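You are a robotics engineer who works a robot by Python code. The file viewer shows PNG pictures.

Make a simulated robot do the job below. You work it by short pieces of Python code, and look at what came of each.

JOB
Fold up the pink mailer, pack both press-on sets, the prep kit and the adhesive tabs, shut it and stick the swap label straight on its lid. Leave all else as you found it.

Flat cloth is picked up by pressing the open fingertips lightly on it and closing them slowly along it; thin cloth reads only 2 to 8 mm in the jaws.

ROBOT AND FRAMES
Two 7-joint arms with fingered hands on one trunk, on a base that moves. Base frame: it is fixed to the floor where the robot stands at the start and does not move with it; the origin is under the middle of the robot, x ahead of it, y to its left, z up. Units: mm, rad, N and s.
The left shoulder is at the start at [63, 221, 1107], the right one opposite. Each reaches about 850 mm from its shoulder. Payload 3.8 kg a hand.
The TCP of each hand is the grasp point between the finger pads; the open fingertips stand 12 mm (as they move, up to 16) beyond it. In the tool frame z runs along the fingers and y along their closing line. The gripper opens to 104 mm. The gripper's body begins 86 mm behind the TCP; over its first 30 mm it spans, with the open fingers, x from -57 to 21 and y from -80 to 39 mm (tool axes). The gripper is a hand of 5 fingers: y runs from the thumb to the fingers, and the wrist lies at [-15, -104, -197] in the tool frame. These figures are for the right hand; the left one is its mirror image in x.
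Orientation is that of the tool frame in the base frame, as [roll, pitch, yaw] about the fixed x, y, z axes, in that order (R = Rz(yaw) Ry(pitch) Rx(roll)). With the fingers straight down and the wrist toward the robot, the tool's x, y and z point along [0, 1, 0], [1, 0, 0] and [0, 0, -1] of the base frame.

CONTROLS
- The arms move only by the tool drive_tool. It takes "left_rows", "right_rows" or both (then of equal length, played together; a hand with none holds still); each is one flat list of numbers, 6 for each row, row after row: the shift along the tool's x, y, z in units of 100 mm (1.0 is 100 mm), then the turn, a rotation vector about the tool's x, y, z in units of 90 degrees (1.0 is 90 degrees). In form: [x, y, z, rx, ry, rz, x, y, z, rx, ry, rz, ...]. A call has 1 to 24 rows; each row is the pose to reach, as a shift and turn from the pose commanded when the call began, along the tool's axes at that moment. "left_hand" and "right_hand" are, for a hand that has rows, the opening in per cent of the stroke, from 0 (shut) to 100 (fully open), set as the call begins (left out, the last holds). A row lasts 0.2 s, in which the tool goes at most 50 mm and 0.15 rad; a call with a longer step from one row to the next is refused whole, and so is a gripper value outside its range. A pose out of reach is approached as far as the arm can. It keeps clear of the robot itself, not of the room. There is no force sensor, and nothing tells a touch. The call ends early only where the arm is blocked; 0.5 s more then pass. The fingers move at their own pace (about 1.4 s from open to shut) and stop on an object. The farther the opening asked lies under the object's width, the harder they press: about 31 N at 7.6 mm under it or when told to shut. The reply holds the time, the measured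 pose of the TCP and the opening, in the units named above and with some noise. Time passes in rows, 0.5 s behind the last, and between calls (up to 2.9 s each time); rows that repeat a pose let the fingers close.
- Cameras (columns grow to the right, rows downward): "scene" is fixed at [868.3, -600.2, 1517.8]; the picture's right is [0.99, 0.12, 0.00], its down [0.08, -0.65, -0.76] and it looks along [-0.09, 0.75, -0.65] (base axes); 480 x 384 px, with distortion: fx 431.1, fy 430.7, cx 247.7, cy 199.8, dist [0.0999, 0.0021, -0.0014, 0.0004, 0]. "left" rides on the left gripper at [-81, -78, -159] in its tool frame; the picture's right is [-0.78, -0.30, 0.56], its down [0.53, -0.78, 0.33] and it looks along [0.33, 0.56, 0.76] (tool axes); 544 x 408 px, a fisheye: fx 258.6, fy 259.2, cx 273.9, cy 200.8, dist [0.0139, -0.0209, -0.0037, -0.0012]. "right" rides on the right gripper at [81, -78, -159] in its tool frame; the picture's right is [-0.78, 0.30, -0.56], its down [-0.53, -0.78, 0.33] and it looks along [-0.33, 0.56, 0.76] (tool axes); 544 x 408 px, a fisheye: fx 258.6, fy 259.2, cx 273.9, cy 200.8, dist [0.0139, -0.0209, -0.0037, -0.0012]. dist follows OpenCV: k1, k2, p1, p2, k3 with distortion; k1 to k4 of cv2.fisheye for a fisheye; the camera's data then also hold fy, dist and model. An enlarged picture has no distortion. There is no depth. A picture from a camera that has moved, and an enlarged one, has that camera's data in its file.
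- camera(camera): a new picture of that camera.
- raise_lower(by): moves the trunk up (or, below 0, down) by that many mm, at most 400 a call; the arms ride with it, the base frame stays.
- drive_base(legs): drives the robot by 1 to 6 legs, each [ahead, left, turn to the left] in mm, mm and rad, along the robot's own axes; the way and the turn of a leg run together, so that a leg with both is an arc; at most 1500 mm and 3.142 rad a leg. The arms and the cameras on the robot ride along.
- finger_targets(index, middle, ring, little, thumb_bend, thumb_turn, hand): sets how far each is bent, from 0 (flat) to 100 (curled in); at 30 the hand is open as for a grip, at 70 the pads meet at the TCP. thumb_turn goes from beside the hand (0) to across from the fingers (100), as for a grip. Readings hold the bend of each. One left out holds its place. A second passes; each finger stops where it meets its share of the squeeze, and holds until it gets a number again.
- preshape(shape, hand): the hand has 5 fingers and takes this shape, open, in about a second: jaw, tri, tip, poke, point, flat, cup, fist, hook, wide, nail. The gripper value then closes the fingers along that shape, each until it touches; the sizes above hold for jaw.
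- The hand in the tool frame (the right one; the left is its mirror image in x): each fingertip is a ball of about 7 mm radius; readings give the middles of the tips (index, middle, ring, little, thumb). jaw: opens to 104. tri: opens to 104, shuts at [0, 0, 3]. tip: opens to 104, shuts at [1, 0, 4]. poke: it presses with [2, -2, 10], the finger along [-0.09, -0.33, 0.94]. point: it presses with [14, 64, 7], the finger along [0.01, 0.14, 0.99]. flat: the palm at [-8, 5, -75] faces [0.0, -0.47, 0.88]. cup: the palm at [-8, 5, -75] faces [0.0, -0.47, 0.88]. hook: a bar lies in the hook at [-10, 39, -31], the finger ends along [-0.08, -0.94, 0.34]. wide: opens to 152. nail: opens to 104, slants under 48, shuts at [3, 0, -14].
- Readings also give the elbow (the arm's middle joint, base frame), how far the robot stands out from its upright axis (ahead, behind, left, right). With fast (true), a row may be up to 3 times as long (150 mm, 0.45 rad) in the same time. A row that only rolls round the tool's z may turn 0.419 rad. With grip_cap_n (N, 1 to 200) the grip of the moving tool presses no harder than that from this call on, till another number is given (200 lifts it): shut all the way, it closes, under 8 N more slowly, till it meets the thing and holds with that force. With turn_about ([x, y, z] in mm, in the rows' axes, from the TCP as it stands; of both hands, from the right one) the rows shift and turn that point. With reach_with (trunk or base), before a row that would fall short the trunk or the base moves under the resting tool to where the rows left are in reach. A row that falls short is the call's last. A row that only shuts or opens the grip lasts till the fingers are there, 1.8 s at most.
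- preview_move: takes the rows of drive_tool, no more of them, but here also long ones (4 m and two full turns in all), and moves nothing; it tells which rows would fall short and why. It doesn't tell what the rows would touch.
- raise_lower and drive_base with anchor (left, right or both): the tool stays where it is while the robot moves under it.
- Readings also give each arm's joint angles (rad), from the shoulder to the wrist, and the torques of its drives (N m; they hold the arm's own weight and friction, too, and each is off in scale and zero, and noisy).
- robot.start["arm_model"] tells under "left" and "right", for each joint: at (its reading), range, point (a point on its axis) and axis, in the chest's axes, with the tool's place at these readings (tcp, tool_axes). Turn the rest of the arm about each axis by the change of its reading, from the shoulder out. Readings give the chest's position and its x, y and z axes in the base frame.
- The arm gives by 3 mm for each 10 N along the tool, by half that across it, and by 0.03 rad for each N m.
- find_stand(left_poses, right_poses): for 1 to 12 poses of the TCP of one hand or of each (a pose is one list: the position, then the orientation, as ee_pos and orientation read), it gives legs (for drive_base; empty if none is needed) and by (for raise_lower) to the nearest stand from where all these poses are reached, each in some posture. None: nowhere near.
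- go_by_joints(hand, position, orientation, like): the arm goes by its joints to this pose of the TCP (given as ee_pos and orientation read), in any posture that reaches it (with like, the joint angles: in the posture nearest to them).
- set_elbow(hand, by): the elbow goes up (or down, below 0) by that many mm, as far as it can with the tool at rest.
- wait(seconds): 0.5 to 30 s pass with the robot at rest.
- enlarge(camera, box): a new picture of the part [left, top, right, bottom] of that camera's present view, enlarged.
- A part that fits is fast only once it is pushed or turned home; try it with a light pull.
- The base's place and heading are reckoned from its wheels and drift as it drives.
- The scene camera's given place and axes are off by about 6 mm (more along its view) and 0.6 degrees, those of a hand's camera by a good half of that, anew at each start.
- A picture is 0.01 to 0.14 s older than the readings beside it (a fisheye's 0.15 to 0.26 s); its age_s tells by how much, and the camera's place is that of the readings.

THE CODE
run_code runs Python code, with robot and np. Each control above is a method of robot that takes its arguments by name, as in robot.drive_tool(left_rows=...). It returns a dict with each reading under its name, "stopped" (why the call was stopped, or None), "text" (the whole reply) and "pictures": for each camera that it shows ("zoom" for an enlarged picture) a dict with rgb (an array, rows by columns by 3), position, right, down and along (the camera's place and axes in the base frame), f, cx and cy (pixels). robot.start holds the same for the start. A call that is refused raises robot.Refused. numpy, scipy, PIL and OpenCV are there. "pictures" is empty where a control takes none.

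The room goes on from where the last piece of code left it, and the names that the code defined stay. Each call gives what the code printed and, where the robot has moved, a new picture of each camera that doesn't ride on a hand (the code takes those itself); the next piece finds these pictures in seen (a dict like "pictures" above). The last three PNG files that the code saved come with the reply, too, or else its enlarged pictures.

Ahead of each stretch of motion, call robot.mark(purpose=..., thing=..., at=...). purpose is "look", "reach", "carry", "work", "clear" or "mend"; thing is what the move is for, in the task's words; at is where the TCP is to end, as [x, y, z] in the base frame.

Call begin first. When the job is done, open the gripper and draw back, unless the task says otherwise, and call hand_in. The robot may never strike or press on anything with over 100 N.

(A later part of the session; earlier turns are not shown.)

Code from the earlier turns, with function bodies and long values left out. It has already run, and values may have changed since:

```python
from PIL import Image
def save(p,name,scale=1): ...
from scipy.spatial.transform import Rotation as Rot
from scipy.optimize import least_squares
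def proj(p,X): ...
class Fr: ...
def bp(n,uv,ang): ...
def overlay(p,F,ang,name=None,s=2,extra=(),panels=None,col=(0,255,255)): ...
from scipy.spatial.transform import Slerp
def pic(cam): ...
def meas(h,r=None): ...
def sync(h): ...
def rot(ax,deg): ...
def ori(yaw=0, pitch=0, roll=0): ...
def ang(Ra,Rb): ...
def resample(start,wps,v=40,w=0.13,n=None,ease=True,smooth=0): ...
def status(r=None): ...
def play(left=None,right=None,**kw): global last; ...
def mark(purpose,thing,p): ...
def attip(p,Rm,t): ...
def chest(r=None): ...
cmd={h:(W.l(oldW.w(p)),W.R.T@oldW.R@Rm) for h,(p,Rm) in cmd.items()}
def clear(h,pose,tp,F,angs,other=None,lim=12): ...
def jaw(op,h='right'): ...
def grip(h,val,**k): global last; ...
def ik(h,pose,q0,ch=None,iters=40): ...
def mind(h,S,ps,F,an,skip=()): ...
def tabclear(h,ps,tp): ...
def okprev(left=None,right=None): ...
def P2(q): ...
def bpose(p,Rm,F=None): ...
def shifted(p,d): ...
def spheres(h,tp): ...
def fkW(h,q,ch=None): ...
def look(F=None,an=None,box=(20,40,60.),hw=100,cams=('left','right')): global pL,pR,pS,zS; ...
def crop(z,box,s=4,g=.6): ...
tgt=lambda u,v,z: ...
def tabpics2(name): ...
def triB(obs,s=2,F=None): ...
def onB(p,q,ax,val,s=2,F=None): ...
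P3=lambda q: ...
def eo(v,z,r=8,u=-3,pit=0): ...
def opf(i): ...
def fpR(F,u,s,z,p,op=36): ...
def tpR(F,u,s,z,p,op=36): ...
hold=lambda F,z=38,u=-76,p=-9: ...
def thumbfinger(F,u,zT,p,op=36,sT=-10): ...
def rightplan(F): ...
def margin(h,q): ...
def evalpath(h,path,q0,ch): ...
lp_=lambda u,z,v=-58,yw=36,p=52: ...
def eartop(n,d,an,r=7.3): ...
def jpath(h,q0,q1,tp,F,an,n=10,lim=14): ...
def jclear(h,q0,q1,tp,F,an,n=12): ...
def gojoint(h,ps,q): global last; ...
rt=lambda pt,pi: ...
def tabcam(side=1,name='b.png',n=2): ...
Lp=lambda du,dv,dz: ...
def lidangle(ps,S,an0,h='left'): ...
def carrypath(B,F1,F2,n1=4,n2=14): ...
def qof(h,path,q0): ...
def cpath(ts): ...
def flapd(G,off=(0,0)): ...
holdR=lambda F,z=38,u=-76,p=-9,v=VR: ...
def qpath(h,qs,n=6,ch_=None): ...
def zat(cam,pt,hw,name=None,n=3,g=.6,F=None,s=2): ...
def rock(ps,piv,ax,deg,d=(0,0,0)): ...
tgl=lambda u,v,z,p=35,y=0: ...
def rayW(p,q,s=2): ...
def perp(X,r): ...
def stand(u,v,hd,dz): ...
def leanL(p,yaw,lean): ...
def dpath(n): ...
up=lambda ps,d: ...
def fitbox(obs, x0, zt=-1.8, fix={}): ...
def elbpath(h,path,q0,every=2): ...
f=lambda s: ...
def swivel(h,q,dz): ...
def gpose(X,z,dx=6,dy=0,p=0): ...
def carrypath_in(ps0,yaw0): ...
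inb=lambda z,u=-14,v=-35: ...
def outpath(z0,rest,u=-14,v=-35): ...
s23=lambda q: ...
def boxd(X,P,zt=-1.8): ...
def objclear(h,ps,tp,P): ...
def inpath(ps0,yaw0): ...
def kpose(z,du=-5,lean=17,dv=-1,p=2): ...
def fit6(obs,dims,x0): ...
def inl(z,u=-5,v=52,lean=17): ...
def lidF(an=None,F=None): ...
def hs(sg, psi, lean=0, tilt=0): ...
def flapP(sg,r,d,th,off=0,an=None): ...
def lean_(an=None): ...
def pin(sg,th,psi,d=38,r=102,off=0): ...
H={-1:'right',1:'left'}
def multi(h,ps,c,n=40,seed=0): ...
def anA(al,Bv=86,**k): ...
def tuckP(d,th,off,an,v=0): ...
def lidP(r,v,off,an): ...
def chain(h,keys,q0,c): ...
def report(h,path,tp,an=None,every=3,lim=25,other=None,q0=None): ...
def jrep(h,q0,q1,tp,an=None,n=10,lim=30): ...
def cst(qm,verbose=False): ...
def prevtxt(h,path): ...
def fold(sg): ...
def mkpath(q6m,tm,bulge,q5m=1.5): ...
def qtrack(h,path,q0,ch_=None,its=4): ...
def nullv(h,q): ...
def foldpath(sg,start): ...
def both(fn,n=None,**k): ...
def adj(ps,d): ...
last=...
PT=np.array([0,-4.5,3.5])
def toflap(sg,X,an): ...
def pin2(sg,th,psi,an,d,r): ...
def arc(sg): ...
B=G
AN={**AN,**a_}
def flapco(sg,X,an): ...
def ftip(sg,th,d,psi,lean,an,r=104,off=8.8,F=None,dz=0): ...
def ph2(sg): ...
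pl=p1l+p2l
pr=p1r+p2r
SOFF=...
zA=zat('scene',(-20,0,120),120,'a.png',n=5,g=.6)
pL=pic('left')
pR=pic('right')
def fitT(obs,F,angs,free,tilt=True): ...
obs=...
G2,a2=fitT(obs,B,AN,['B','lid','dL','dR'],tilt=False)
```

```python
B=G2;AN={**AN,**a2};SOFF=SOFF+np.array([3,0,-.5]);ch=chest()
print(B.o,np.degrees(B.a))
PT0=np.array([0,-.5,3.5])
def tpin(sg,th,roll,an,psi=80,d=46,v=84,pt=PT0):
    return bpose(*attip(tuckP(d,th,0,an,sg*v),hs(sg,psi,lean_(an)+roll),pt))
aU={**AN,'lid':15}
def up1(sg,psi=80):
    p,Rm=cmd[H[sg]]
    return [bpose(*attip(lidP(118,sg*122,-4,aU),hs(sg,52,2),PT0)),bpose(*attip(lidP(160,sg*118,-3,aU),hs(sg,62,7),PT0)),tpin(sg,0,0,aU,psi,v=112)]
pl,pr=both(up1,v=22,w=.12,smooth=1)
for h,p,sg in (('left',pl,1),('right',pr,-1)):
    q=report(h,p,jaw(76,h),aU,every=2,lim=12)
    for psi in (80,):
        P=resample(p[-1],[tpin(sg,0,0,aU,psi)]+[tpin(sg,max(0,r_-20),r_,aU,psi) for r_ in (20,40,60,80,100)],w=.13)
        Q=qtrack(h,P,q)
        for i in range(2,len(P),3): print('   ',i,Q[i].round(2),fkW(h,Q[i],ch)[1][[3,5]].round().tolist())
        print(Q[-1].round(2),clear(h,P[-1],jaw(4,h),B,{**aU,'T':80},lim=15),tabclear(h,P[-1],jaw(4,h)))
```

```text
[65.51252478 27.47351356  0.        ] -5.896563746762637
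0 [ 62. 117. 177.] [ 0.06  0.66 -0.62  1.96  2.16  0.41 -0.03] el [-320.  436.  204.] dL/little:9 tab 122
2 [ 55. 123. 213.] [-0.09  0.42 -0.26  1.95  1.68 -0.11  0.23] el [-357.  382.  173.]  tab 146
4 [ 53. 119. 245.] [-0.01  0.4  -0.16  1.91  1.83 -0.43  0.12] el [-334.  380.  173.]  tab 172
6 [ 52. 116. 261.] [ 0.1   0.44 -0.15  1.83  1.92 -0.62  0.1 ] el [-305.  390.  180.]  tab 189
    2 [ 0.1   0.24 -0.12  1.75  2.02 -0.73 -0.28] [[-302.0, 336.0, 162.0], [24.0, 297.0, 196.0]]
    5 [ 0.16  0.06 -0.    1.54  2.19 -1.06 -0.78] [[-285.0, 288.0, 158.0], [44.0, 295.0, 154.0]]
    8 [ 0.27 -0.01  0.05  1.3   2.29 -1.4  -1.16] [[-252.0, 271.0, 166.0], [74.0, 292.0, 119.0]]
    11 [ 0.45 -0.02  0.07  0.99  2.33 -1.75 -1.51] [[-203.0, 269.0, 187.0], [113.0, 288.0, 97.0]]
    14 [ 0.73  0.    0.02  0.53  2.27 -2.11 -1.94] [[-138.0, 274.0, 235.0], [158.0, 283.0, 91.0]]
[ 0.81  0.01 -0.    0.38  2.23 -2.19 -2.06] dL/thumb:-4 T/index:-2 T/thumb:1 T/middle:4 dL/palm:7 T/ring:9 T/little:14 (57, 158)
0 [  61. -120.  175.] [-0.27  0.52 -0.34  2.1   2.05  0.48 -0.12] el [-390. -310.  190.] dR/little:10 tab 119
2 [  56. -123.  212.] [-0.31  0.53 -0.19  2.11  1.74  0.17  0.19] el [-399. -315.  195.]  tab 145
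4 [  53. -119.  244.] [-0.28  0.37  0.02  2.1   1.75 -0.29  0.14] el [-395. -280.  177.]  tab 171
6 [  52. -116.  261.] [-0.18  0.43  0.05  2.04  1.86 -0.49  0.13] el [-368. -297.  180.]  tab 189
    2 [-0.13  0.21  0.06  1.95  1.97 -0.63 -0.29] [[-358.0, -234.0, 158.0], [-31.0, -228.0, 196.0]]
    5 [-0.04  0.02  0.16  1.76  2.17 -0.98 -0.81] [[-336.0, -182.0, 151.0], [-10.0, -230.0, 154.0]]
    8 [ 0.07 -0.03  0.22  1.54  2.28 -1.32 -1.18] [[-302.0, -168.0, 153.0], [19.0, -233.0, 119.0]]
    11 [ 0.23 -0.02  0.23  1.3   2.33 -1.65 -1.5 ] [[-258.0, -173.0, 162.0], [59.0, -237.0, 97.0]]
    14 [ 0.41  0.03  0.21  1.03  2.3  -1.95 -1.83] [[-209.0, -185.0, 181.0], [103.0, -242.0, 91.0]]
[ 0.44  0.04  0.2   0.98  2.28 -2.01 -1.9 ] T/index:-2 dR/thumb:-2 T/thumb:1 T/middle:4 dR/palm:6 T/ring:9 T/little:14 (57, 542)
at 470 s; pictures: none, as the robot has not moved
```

```python
def tpin(th,pitch,an,yaw=0,d=42,v=-55,pt=PT0):
    return bpose(*attip(tuckP(d,th,0,an,v),ori(yaw,pitch),pt))
def slerpR(A,Bm,t): return Slerp([0,1],Rot.from_matrix([A,Bm]))(t).as_matrix()
aU={**AN,'lid':17}
pre=tpin(0,40,aU,d=74,v=-62);R0=cmd['right'][1]
wp=[(B.w(lidP(122,-126,-4,aU)),slerpR(R0,pre[1],.08)),(B.w(lidP(175,-134,-4,aU)),slerpR(R0,pre[1],.3)),(B.w(lidP(216,-112,-2,aU)),slerpR(R0,pre[1],.65)),pre]
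pr=resample(cmd['right'],wp,v=30,w=.135,smooth=1)
oth=lambda i:('left',meas('left'),last['left_fingertips'])
q=report('right',pr,jaw(76),aU,every=2,lim=16,other=oth)
P=resample(pr[-1],[tpin(0,40,aU)]+[tpin(p_-31,p_,aU) for p_ in (50,60,70,80,90,100)],w=.13)
report('right',P,lambda i:jaw(76 if i<2 else 4),lambda i:{**aU,'T':max(0,(i-1)*70/(len(P)-2))},every=2,lim=16,other=oth,q0=q)
```

```text
0 [  59. -121.  180.] [-0.25  0.56 -0.38  2.16  2.2   0.6  -0.29] el [-384. -320.  195.] dR/little:12 dR/ring:15 tab 130
2 [  50. -130.  218.] [-0.21  0.76 -0.39  2.33  2.43  0.78 -0.59] el [-365. -366.  225.]  tab 182
4 [  44. -131.  248.] [-0.11  0.89 -0.42  2.45  2.61  0.95 -0.87] el [-338. -392.  249.]  tab 226
6 [  42. -122.  267.] [ 0.06  0.92 -0.51  2.5   2.72  1.11 -1.16] el [-307. -396.  256.]  tab 239
8 [  39. -111.  283.] [ 0.24  0.88 -0.62  2.53  2.8   1.27 -1.46] el [-273. -386.  254.]  tab 250
10 [ 39. -90. 287.] [ 0.42  0.78 -0.77  2.5   2.79  1.43 -1.74] el [-235. -361.  244.]  tab 251
12 [ 39. -69. 290.] [ 0.56  0.66 -0.9   2.44  2.76  1.57 -1.98] el [-199. -332.  240.]  tab 252
13 [ 39. -62. 290.] [ 0.6   0.63 -0.94  2.42  2.75  1.6  -2.05] el [-188. -322.  240.]  tab 252
0 [ 43. -57. 270.] [ 0.58  0.63 -0.97  2.38  2.7   1.56 -2.01] el [-194. -322.  236.]  tab 232
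2 [ 30. -55. 253.] [ 0.49  0.68 -1.13  2.34  2.32  1.46 -1.83] el [-219. -334.  230.] T/middle:-8 T/ring:-8 T/index:-7 T/little:-1 T/thumb:9 tab 233
4 [ 21. -55. 245.] [ 0.45  0.7  -1.25  2.22  1.93  1.43 -1.62] el [-233. -338.  226.] T/index:-9 T/ring:-8 T/middle:-7 T/little:-4 T/thumb:7 tab 192
6 [ 15. -55. 236.] [ 0.44  0.67 -1.33  2.03  1.59  1.48 -1.41] el [-234. -331.  220.] T/little:-7 T/index:-6 T/ring:-6 T/middle:-5 T/thumb:5 tab 128
8 [ 11. -55. 225.] [ 0.47  0.61 -1.38  1.79  1.33  1.6  -1.23] el [-227. -313.  212.] T/little:-6 T/index:-3 T/middle:-3 T/ring:-3 T/thumb:3 tab 67
9 [ 10. -55. 222.] [ 0.48  0.58 -1.39  1.71  1.27  1.64 -1.19] el [-223. -307.  210.] T/little:-1 T/thumb:0 T/index:1 T/middle:1 T/ring:1 tab 51
at 470 s; pictures: none, as the robot has not moved
```

```python
ch_now=chest()
for back in (100,140):
    ch=(ch_now[0]+[-back,0,0],ch_now[1])
    q0=qtrack('right',[adj(cmd['right'],[back*(t-1),0,0]) for t in np.linspace(0,1,8)],last['right_joint angles'])[-1]
    Q=qtrack('right',pr+P,q0);print(back,q0.round(2),min(margin('right',q) for q in Q).round(2))
    for i in range(0,len(Q),4): print('  ',Q[i].round(2),fkW('right',Q[i],ch)[1][3].round())
    print('  ',Q[-1].round(2))
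    qL_=qtrack('left',[adj(cmd['left'],[back*(t-1),0,0]) for t in np.linspace(0,1,8)],last['left_joint angles'])[-1];print(' L',qL_.round(2),fkW('left',qL_,ch)[1][3].round())
    print(' label',ik('left',(np.array([190,370,72.]),ori(-20,58)),[-.08,.28,.03,1.57,.33,.22,-.04],ch,60)[:3])
ch=ch_now
print(last['robot x, y, heading'],last['stands out'])
```

```text
100 [ 0.09  0.44 -0.44  1.79  2.27  0.5  -0.27] -0.09
   [ 0.11  0.51 -0.47  1.86  2.37  0.56 -0.37] [-394. -304.  185.]
   [ 0.31  0.82 -0.61  2.12  2.77  0.88 -0.9 ] [-356. -374.  247.]
   [ 0.6   0.83 -0.78  2.19  2.95  1.16 -1.42] [-305. -372.  274.]
   [ 0.85  0.66 -0.99  2.11  2.94  1.39 -1.88] [-248. -329.  284.]
   [ 0.76  0.64 -1.16  2.05  2.52  1.33 -1.72] [-263. -323.  262.]
   [ 0.68  0.59 -1.35  1.77  1.77  1.4  -1.28] [-278. -309.  239.]
   [ 0.69  0.46 -1.42  1.42  1.45  1.6  -1.02]
 L [ 0.38  0.51 -0.72  1.62  2.35  0.37 -0.15] [-339.  398.  202.]
 label (array([ 0.58617248,  0.64070314, -0.72225946,  0.84014867,  0.27989631,
        0.63965204,  0.57899716]), np.float64(2.3437142008433856e-13), np.float64(5.0623811673630237e-14))
140 [ 0.22  0.4  -0.46  1.64  2.3   0.46 -0.28] -0.13
   [ 0.24  0.47 -0.49  1.72  2.41  0.52 -0.37] [-400. -292.  188.]
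   [ 0.45  0.78 -0.68  1.98  2.81  0.84 -0.9 ] [-366. -363.  251.]
   [ 0.73  0.79 -0.85  2.04  2.98  1.09 -1.41] [-321. -363.  284.]
   [ 0.95  0.64 -1.05  1.96  2.99  1.31 -1.84] [-270. -323.  301.]
   [ 0.86  0.61 -1.19  1.91  2.58  1.27 -1.67] [-283. -314.  276.]
   [ 0.77  0.54 -1.37  1.64  1.83  1.37 -1.21] [-297. -296.  249.]
   [ 0.77  0.4  -1.44  1.26  1.51  1.58 -0.94]
 L [ 0.49  0.44 -0.72  1.45  2.35  0.3  -0.14] [-350.  378.  207.]
 label (array([ 0.83737175,  0.45195845, -0.84129743,  0.37648595,  0.2068388 ,
        0.80826045,  0.67634041]), np.float64(6.27856082768816e-13), np.float64(2.3320170905447687e-14))
[389.3, 126.6, -0.207] [556.0, 379.0, 460.0, 422.0]
at 470 s; pictures: none, as the robot has not moved
```

```python
mark('mend','pink mailer',cmd['right'][0])
before={h:meas(h) for h in ('left','right')}
last=robot.drive_base(legs=[[-90.,0.,0.]],anchor='both');print(last['stopped'],last['text'].split('\n')[0])
for h in ('left','right'):
    print(h,(meas(h)[0]-before[h][0]).round(1),np.degrees(ang(meas(h)[1],before[h][1])).round(1));sync(h)
ch=chest();print(ch[0].round(1),last['robot x, y, heading']);status();look(hw=110,box=(10,0,110))
```

```text
None clock: 473.3
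left [ 2.2 -0.7 -0.8] 0.0
right [ 0.4 -2.6 -1.5] 0.4
[-473.2   44.4  446.1] [302.3, 147.6, -0.213]
left pos [142.8 129.  169.6] err [0. 0. 0.] roterr [0. 0. 0.] open 40.0 q [ 0.36  0.53 -0.72  1.65  2.34  0.38 -0.14]
right pos [117.5 -95.2 165.3] err [0. 0. 0.] roterr [0. 0. 0.] open 37.8 q [ 0.08  0.45 -0.45  1.82  2.28  0.52 -0.27]
t 473.3 stopped None
at 473 s; pictures: scene, s.png, l.png, r.png
```

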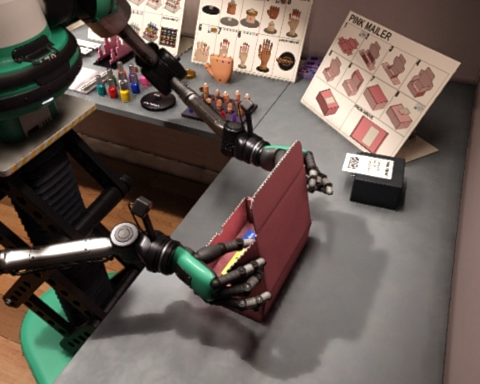

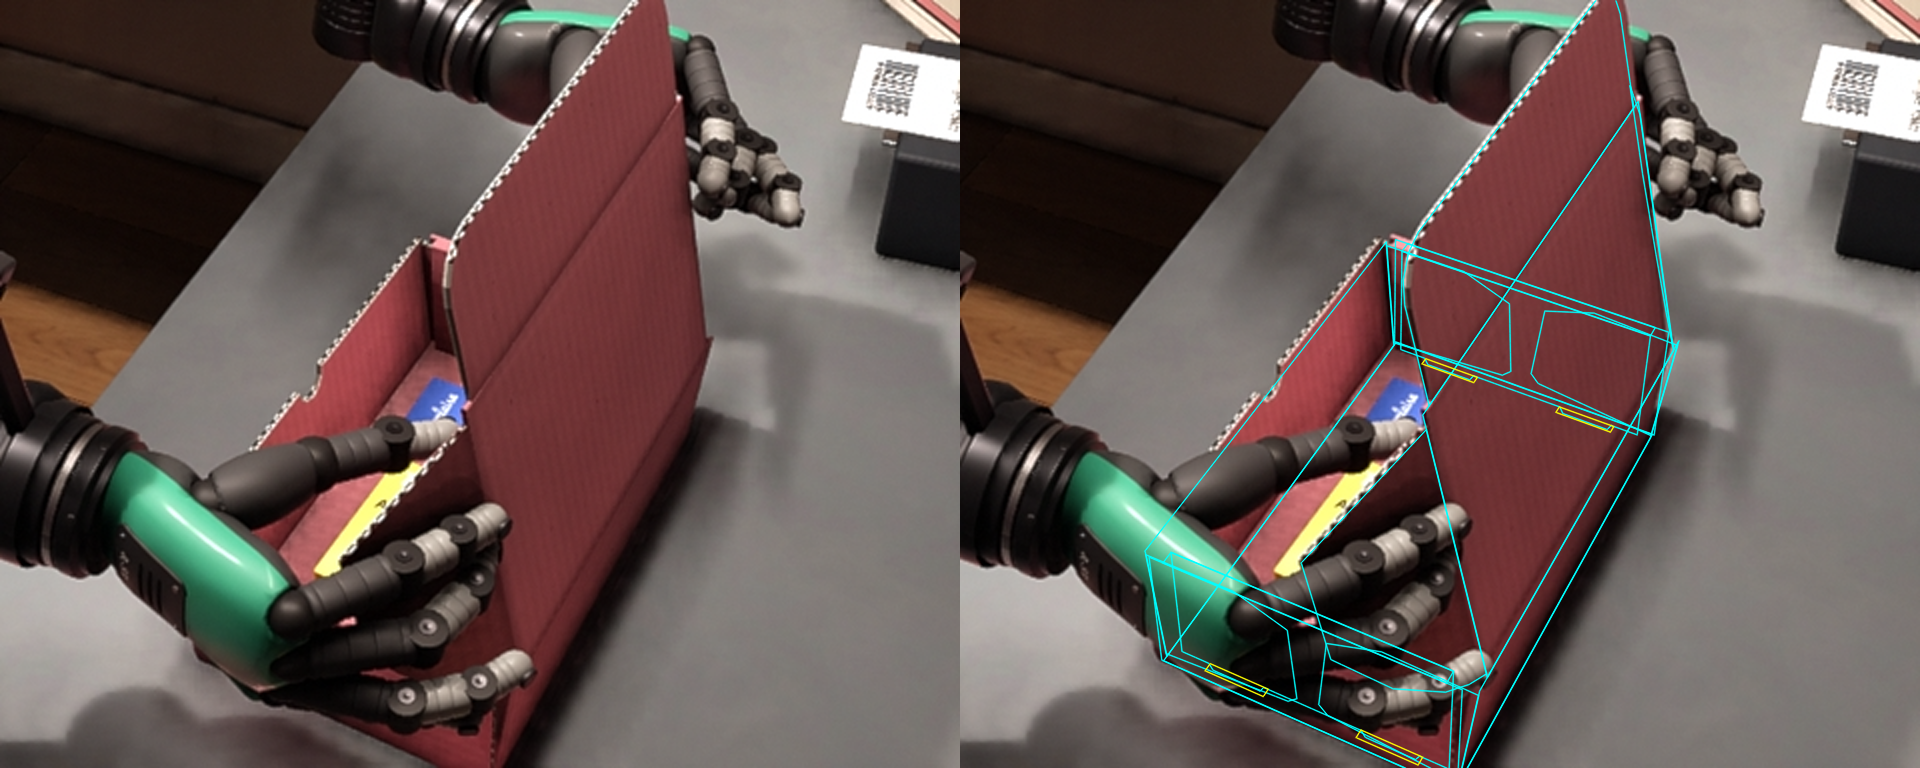

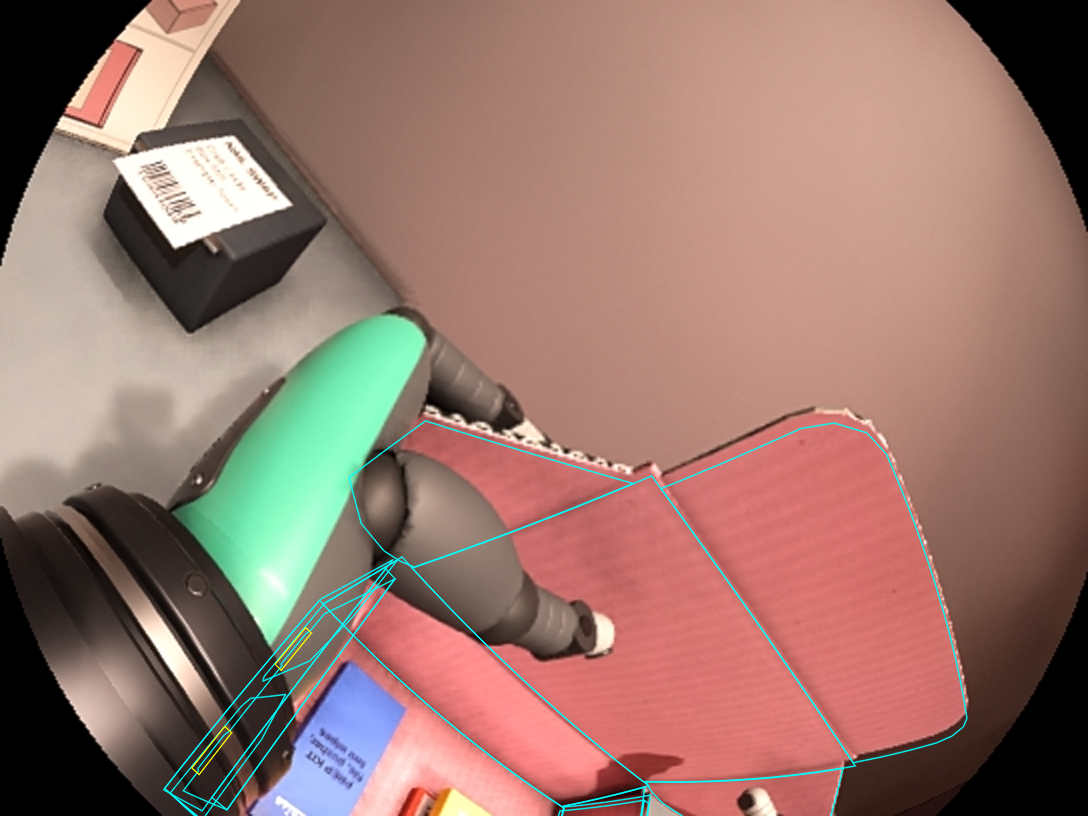

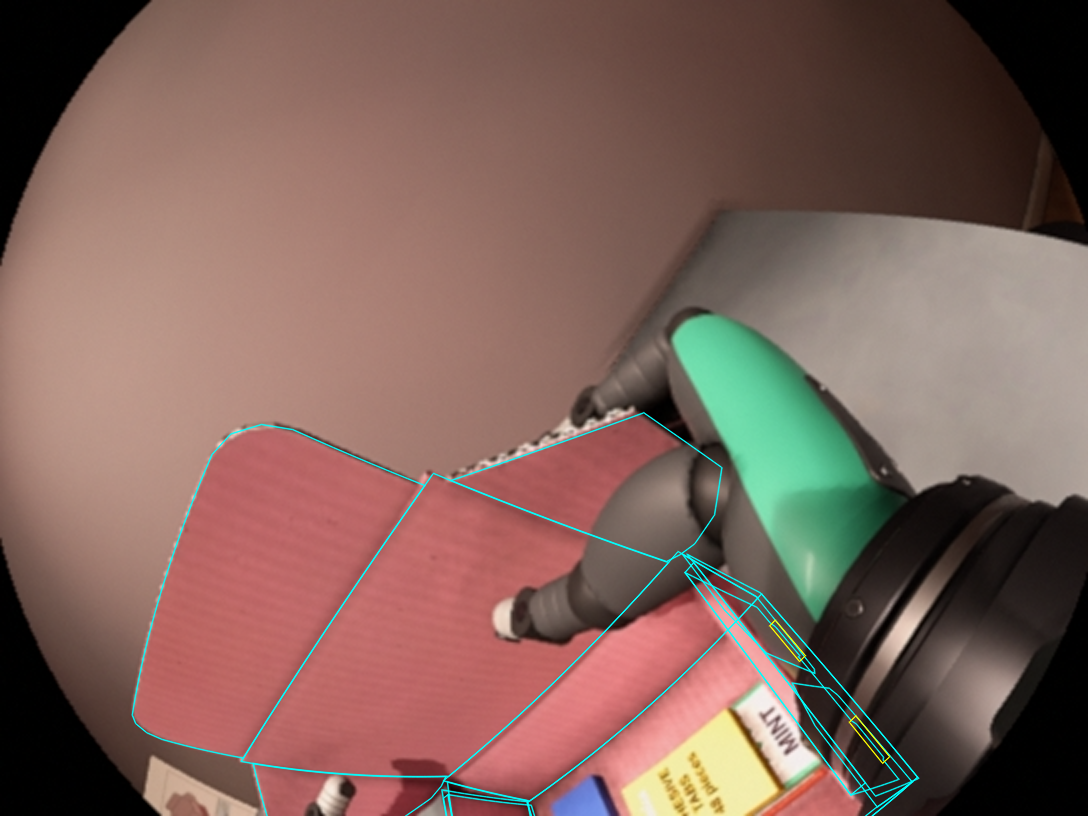

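```python
aU={**AN,'lid':17}
pre=tpin(0,46,aU,d=72,v=-60);R0=cmd['right'][1]
wp=[(B.w(lidP(122,-126,-4,aU)),slerpR(R0,pre[1],.06)),(B.w(lidP(175,-132,-4,aU)),slerpR(R0,pre[1],.27)),(B.w(lidP(212,-110,-2,aU)),slerpR(R0,pre[1],.65)),pre]
pr=resample(cmd['right'],wp,v=30,w=.135,smooth=1)
P=resample(pr[-1],[tpin(5,46,aU)]+[tpin(p_-31,p_,aU) for p_ in (55,65,75,85,98)],w=.13)
m,w,Q=evalpath('right',pr+P,last['right_joint angles'],ch);print(m,w)
q=report('right',pr,jaw(76),aU,every=2,lim=16,other=oth)
cl=min(min(mind('right',spheres('right',jaw(76)),p,B,aU).values()) for p in pr);print(cl)
if cl>5 and okprev(right=pr+P):
    mark('reach','pink mailer tuck flap',pre[0]);play(right=pr,right_hand=76/1.04,grip_cap_n=200);status();ch=chest();look(an=aU,hw=120,box=(10,0,150))
```

```text
0.08263319396004354 8.415714738467501e-13
0 [  59. -122.  181.] [ 0.09  0.51 -0.46  1.89  2.36  0.58 -0.36] el [-392. -306.  184.] dR/little:12 dR/ring:15 tab 131
2 [  50. -129.  221.] [ 0.15  0.68 -0.52  2.05  2.55  0.75 -0.62] el [-377. -347.  212.]  tab 184
4 [  44. -128.  250.] [ 0.27  0.78 -0.59  2.14  2.68  0.9  -0.88] el [-356. -368.  235.]  tab 227
6 [  42. -119.  265.] [ 0.39  0.8  -0.68  2.18  2.74  1.03 -1.13] el [-333. -371.  248.]  tab 236
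8 [  40. -109.  279.] [ 0.52  0.79 -0.77  2.2   2.78  1.15 -1.38] el [-309. -366.  257.]  tab 244
10 [ 39. -89. 284.] [ 0.64  0.72 -0.88  2.18  2.77  1.26 -1.63] el [-281. -349.  259.]  tab 245
12 [ 39. -67. 287.] [ 0.75  0.64 -0.98  2.13  2.75  1.36 -1.85] el [-255. -327.  264.]  tab 246
13 [ 39. -60. 288.] [ 0.78  0.61 -1.01  2.11  2.74  1.38 -1.92] el [-247. -319.  265.]  tab 247
12.35521186302158
left pos [143.1 129.1 169.5] err [ 0.4  0.1 -0.1] roterr [0. 0. 0.] open 40.0 q [ 0.36  0.53 -0.72  1.65  2.34  0.38 -0.14]
right pos [ 96.7 -36.5 288.7] err [-1.2 -0.3  0.4] roterr [-0.3 -0.1  0.2] open 77.3 q [ 0.77  0.61 -1.    2.12  2.74  1.38 -1.92]
t 476.6 stopped None
at 477 s; pictures: scene, s.png, l.png, r.png
```

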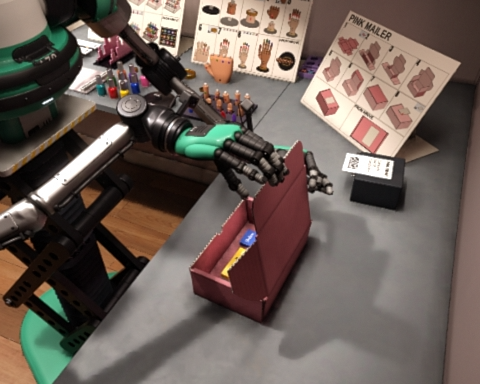

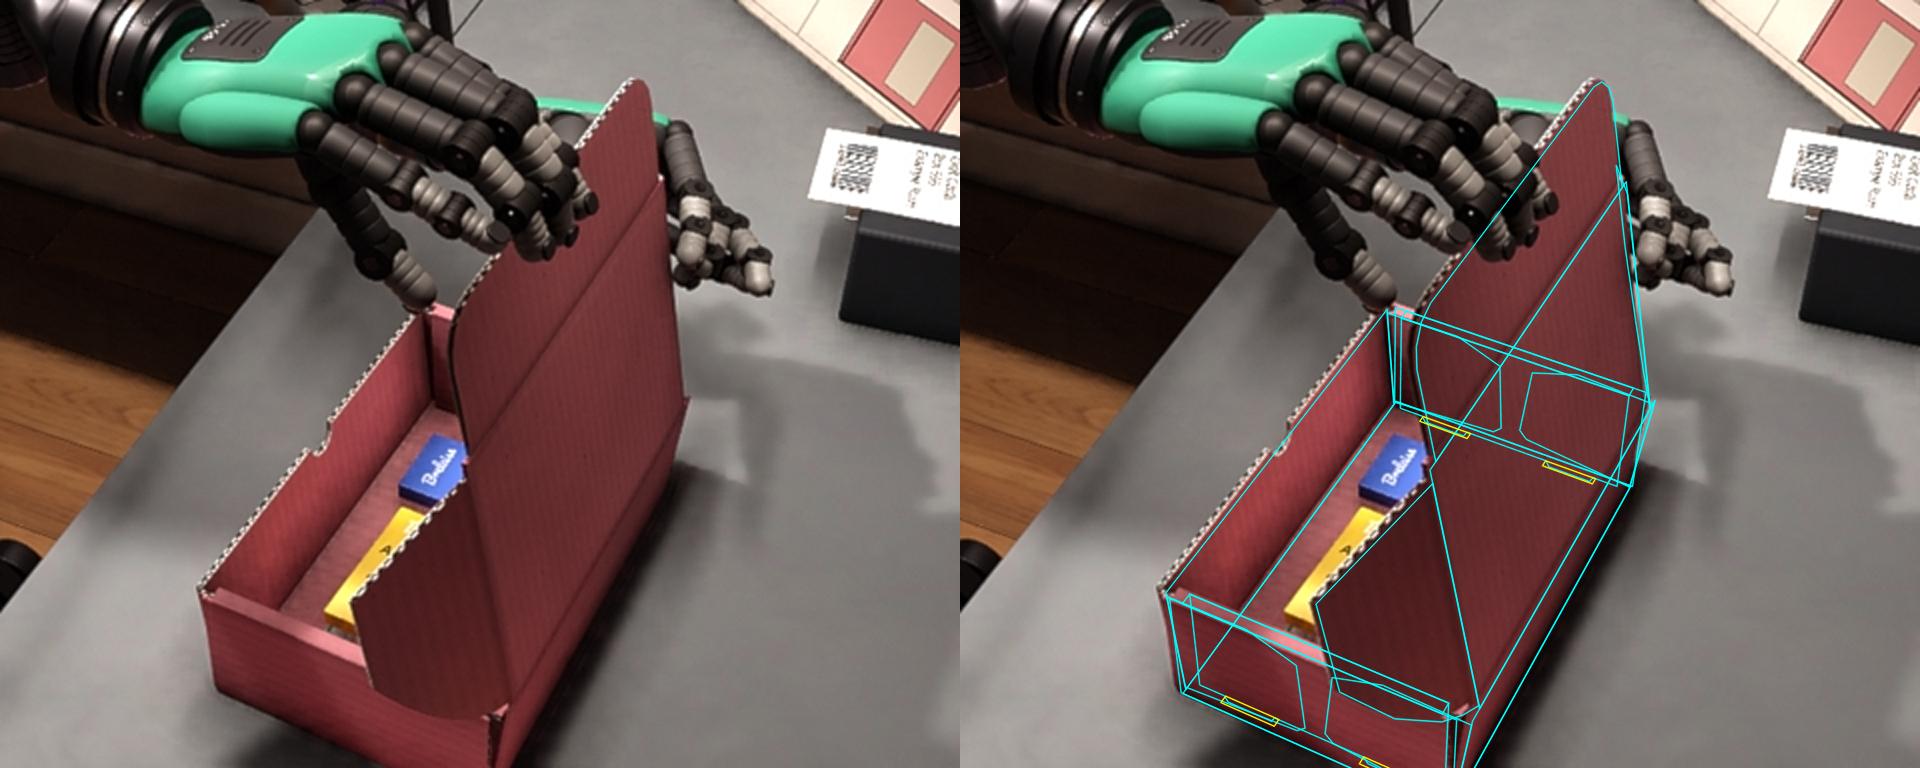

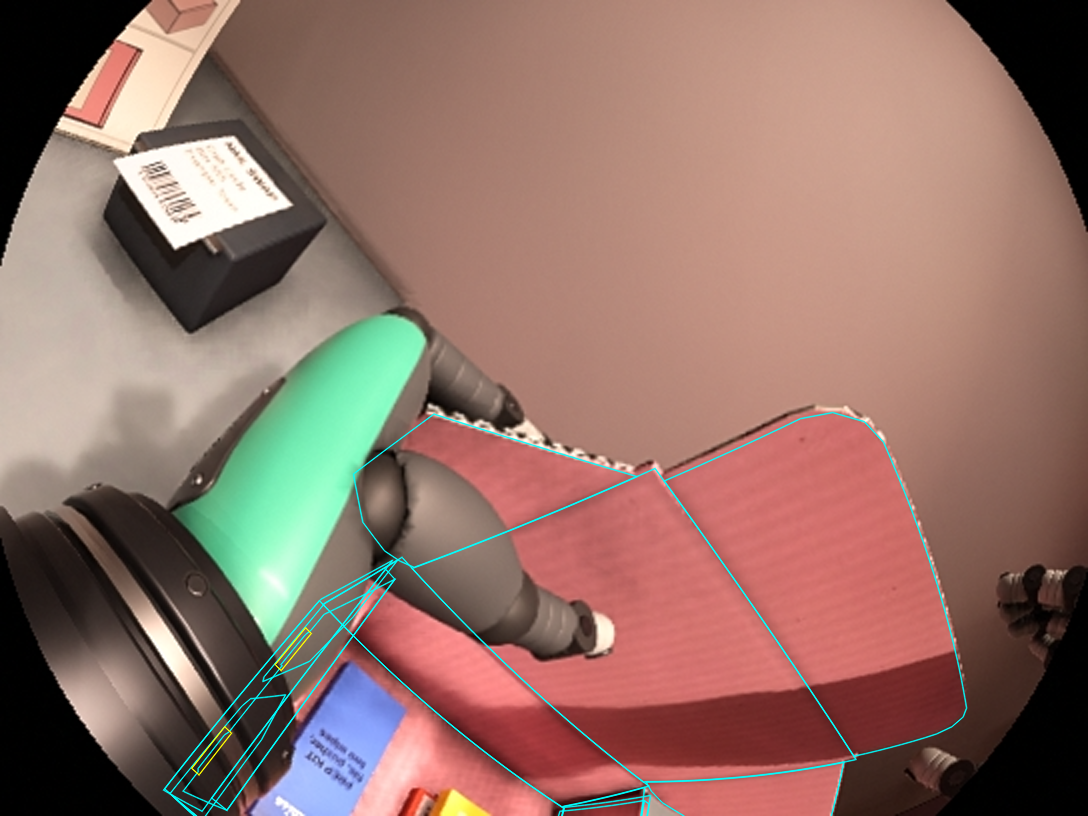

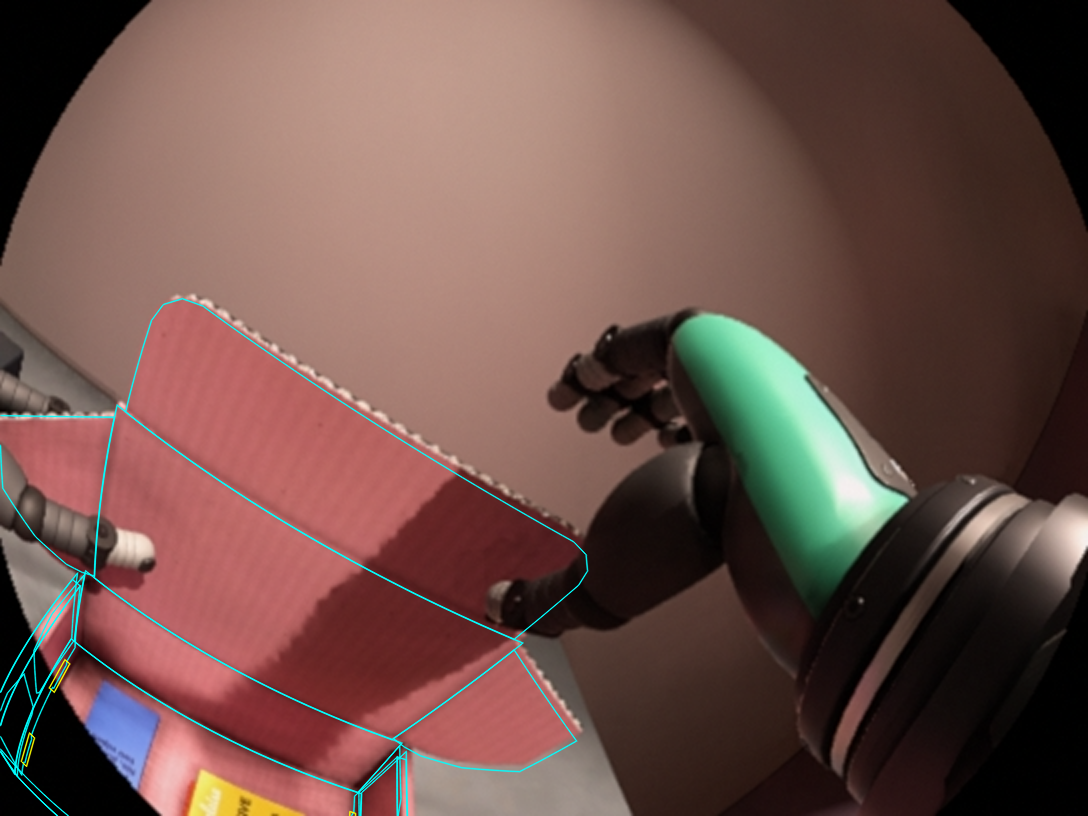

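```python
AN=dict(aU)
g=tpin(9,46,AN,d=41,v=-46,pt=PT)
pr=resample(cmd['right'],[g],v=14)
for p in pr: print(clear('right',p,jaw(44),B,AN,lim=12))
if okprev(right=pr):
    mark('reach','pink mailer tuck flap',g[0]);play(right=pr,right_hand=44/1.04)
    grip('right',0,grip_cap_n=30);status();look(an={**AN,'T':12},hw=120,box=(10,0,150))
```

```text
T/little:9 T/index:10 T/ring:11
right opening 0.0 [[5.8, -0.9, 3.2], [-10.2, 1.1, 1.4], [-27.1, 2.6, 0.2], [-43.6, 5.7, -11.3], [-0.3, -12.6, 3.1]] 480.4
left pos [143.4 128.6 170.7] err [ 0.6 -0.4  1.1] roterr [-0.1 -0.1 -0.1] open 40.0 q [ 0.36  0.53 -0.72  1.65  2.34  0.38 -0.14]
right pos [102.  -22.5 258.6] err [ 0.1  0.  -0.4] roterr [-0.7  0.4  0.8] open 0.0 q [ 0.74  0.57 -1.05  2.05  2.68  1.34 -1.89]
t 480.4 stopped None
at 480 s; pictures: scene, s.png, l.png, r.png
```

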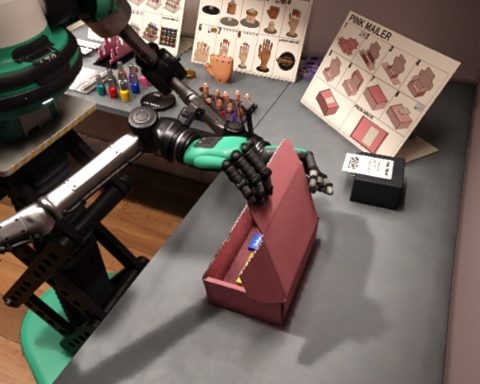

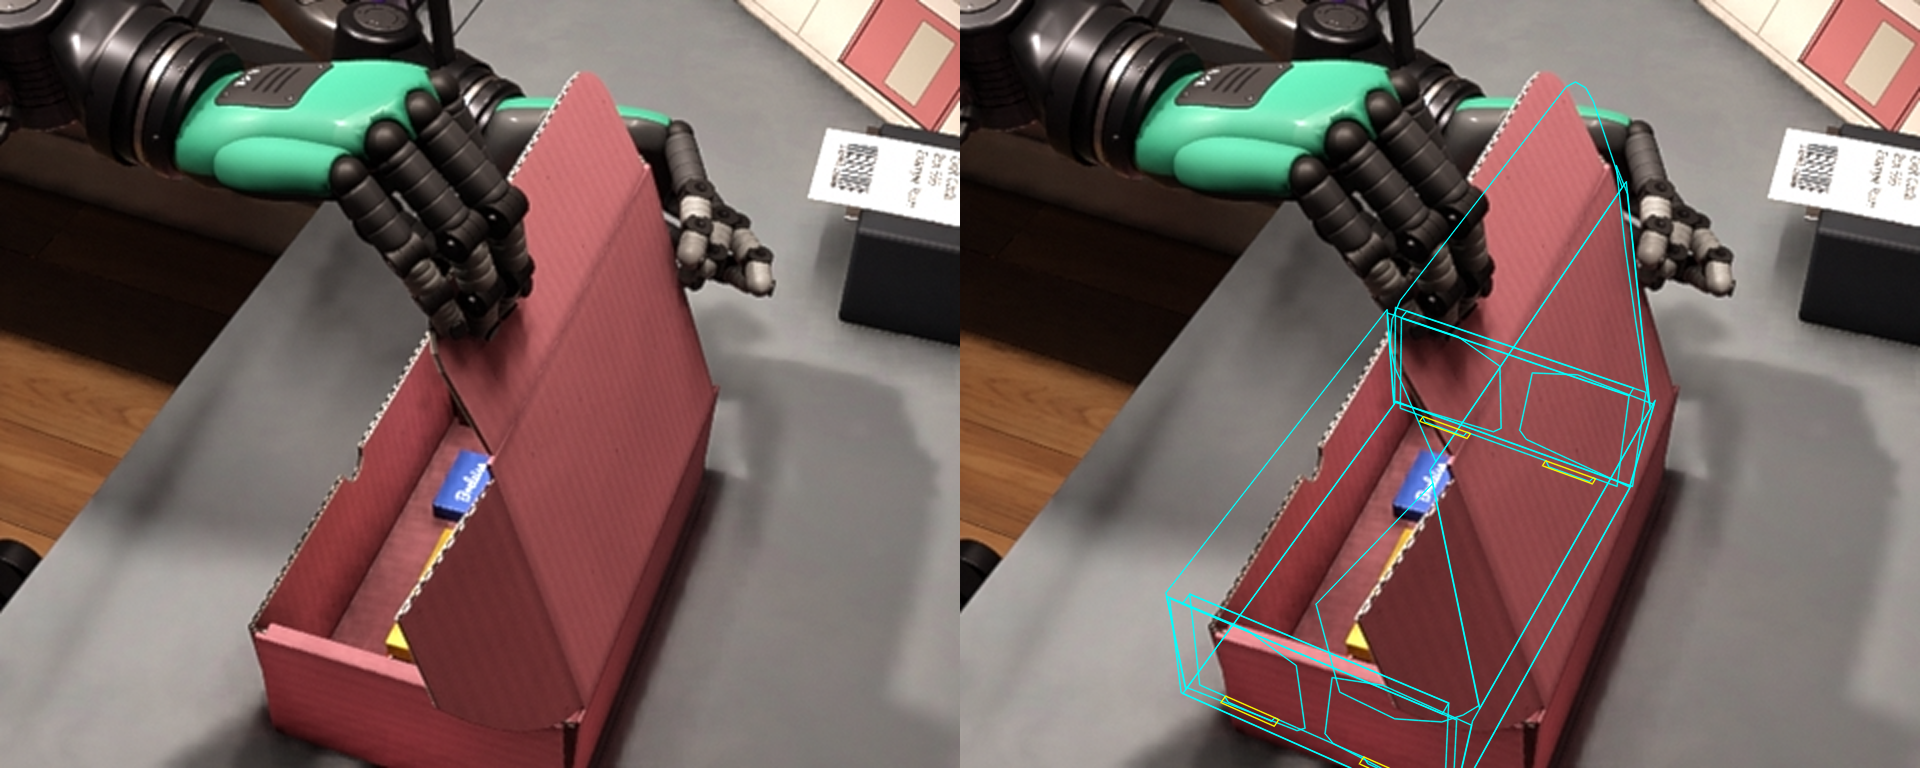

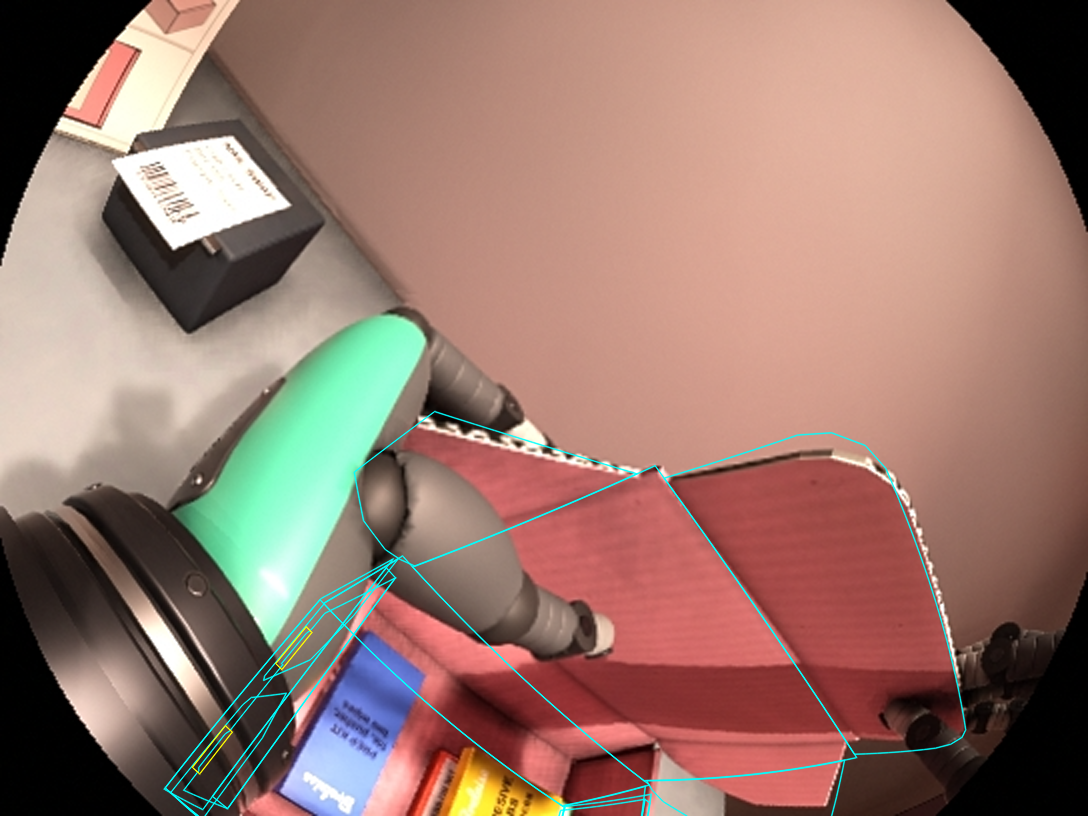

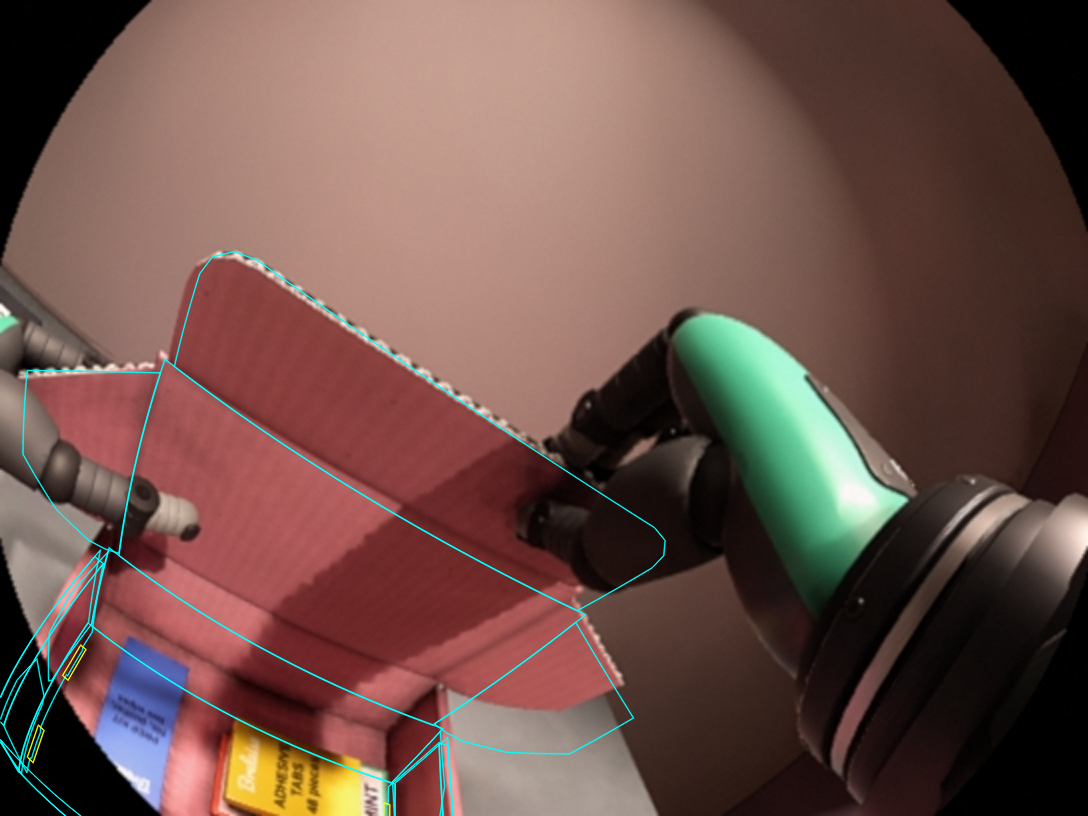

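```python
zA=zat('scene',(20,0,130),120,'a.png',n=5,g=.6)
save(pL,'l.png',2);Image.fromarray(crop(pR,[0,0,544,408],2,.7)).save('r.png')
```

```text
at 480 s; pictures: a.png, l.png, r.png
```

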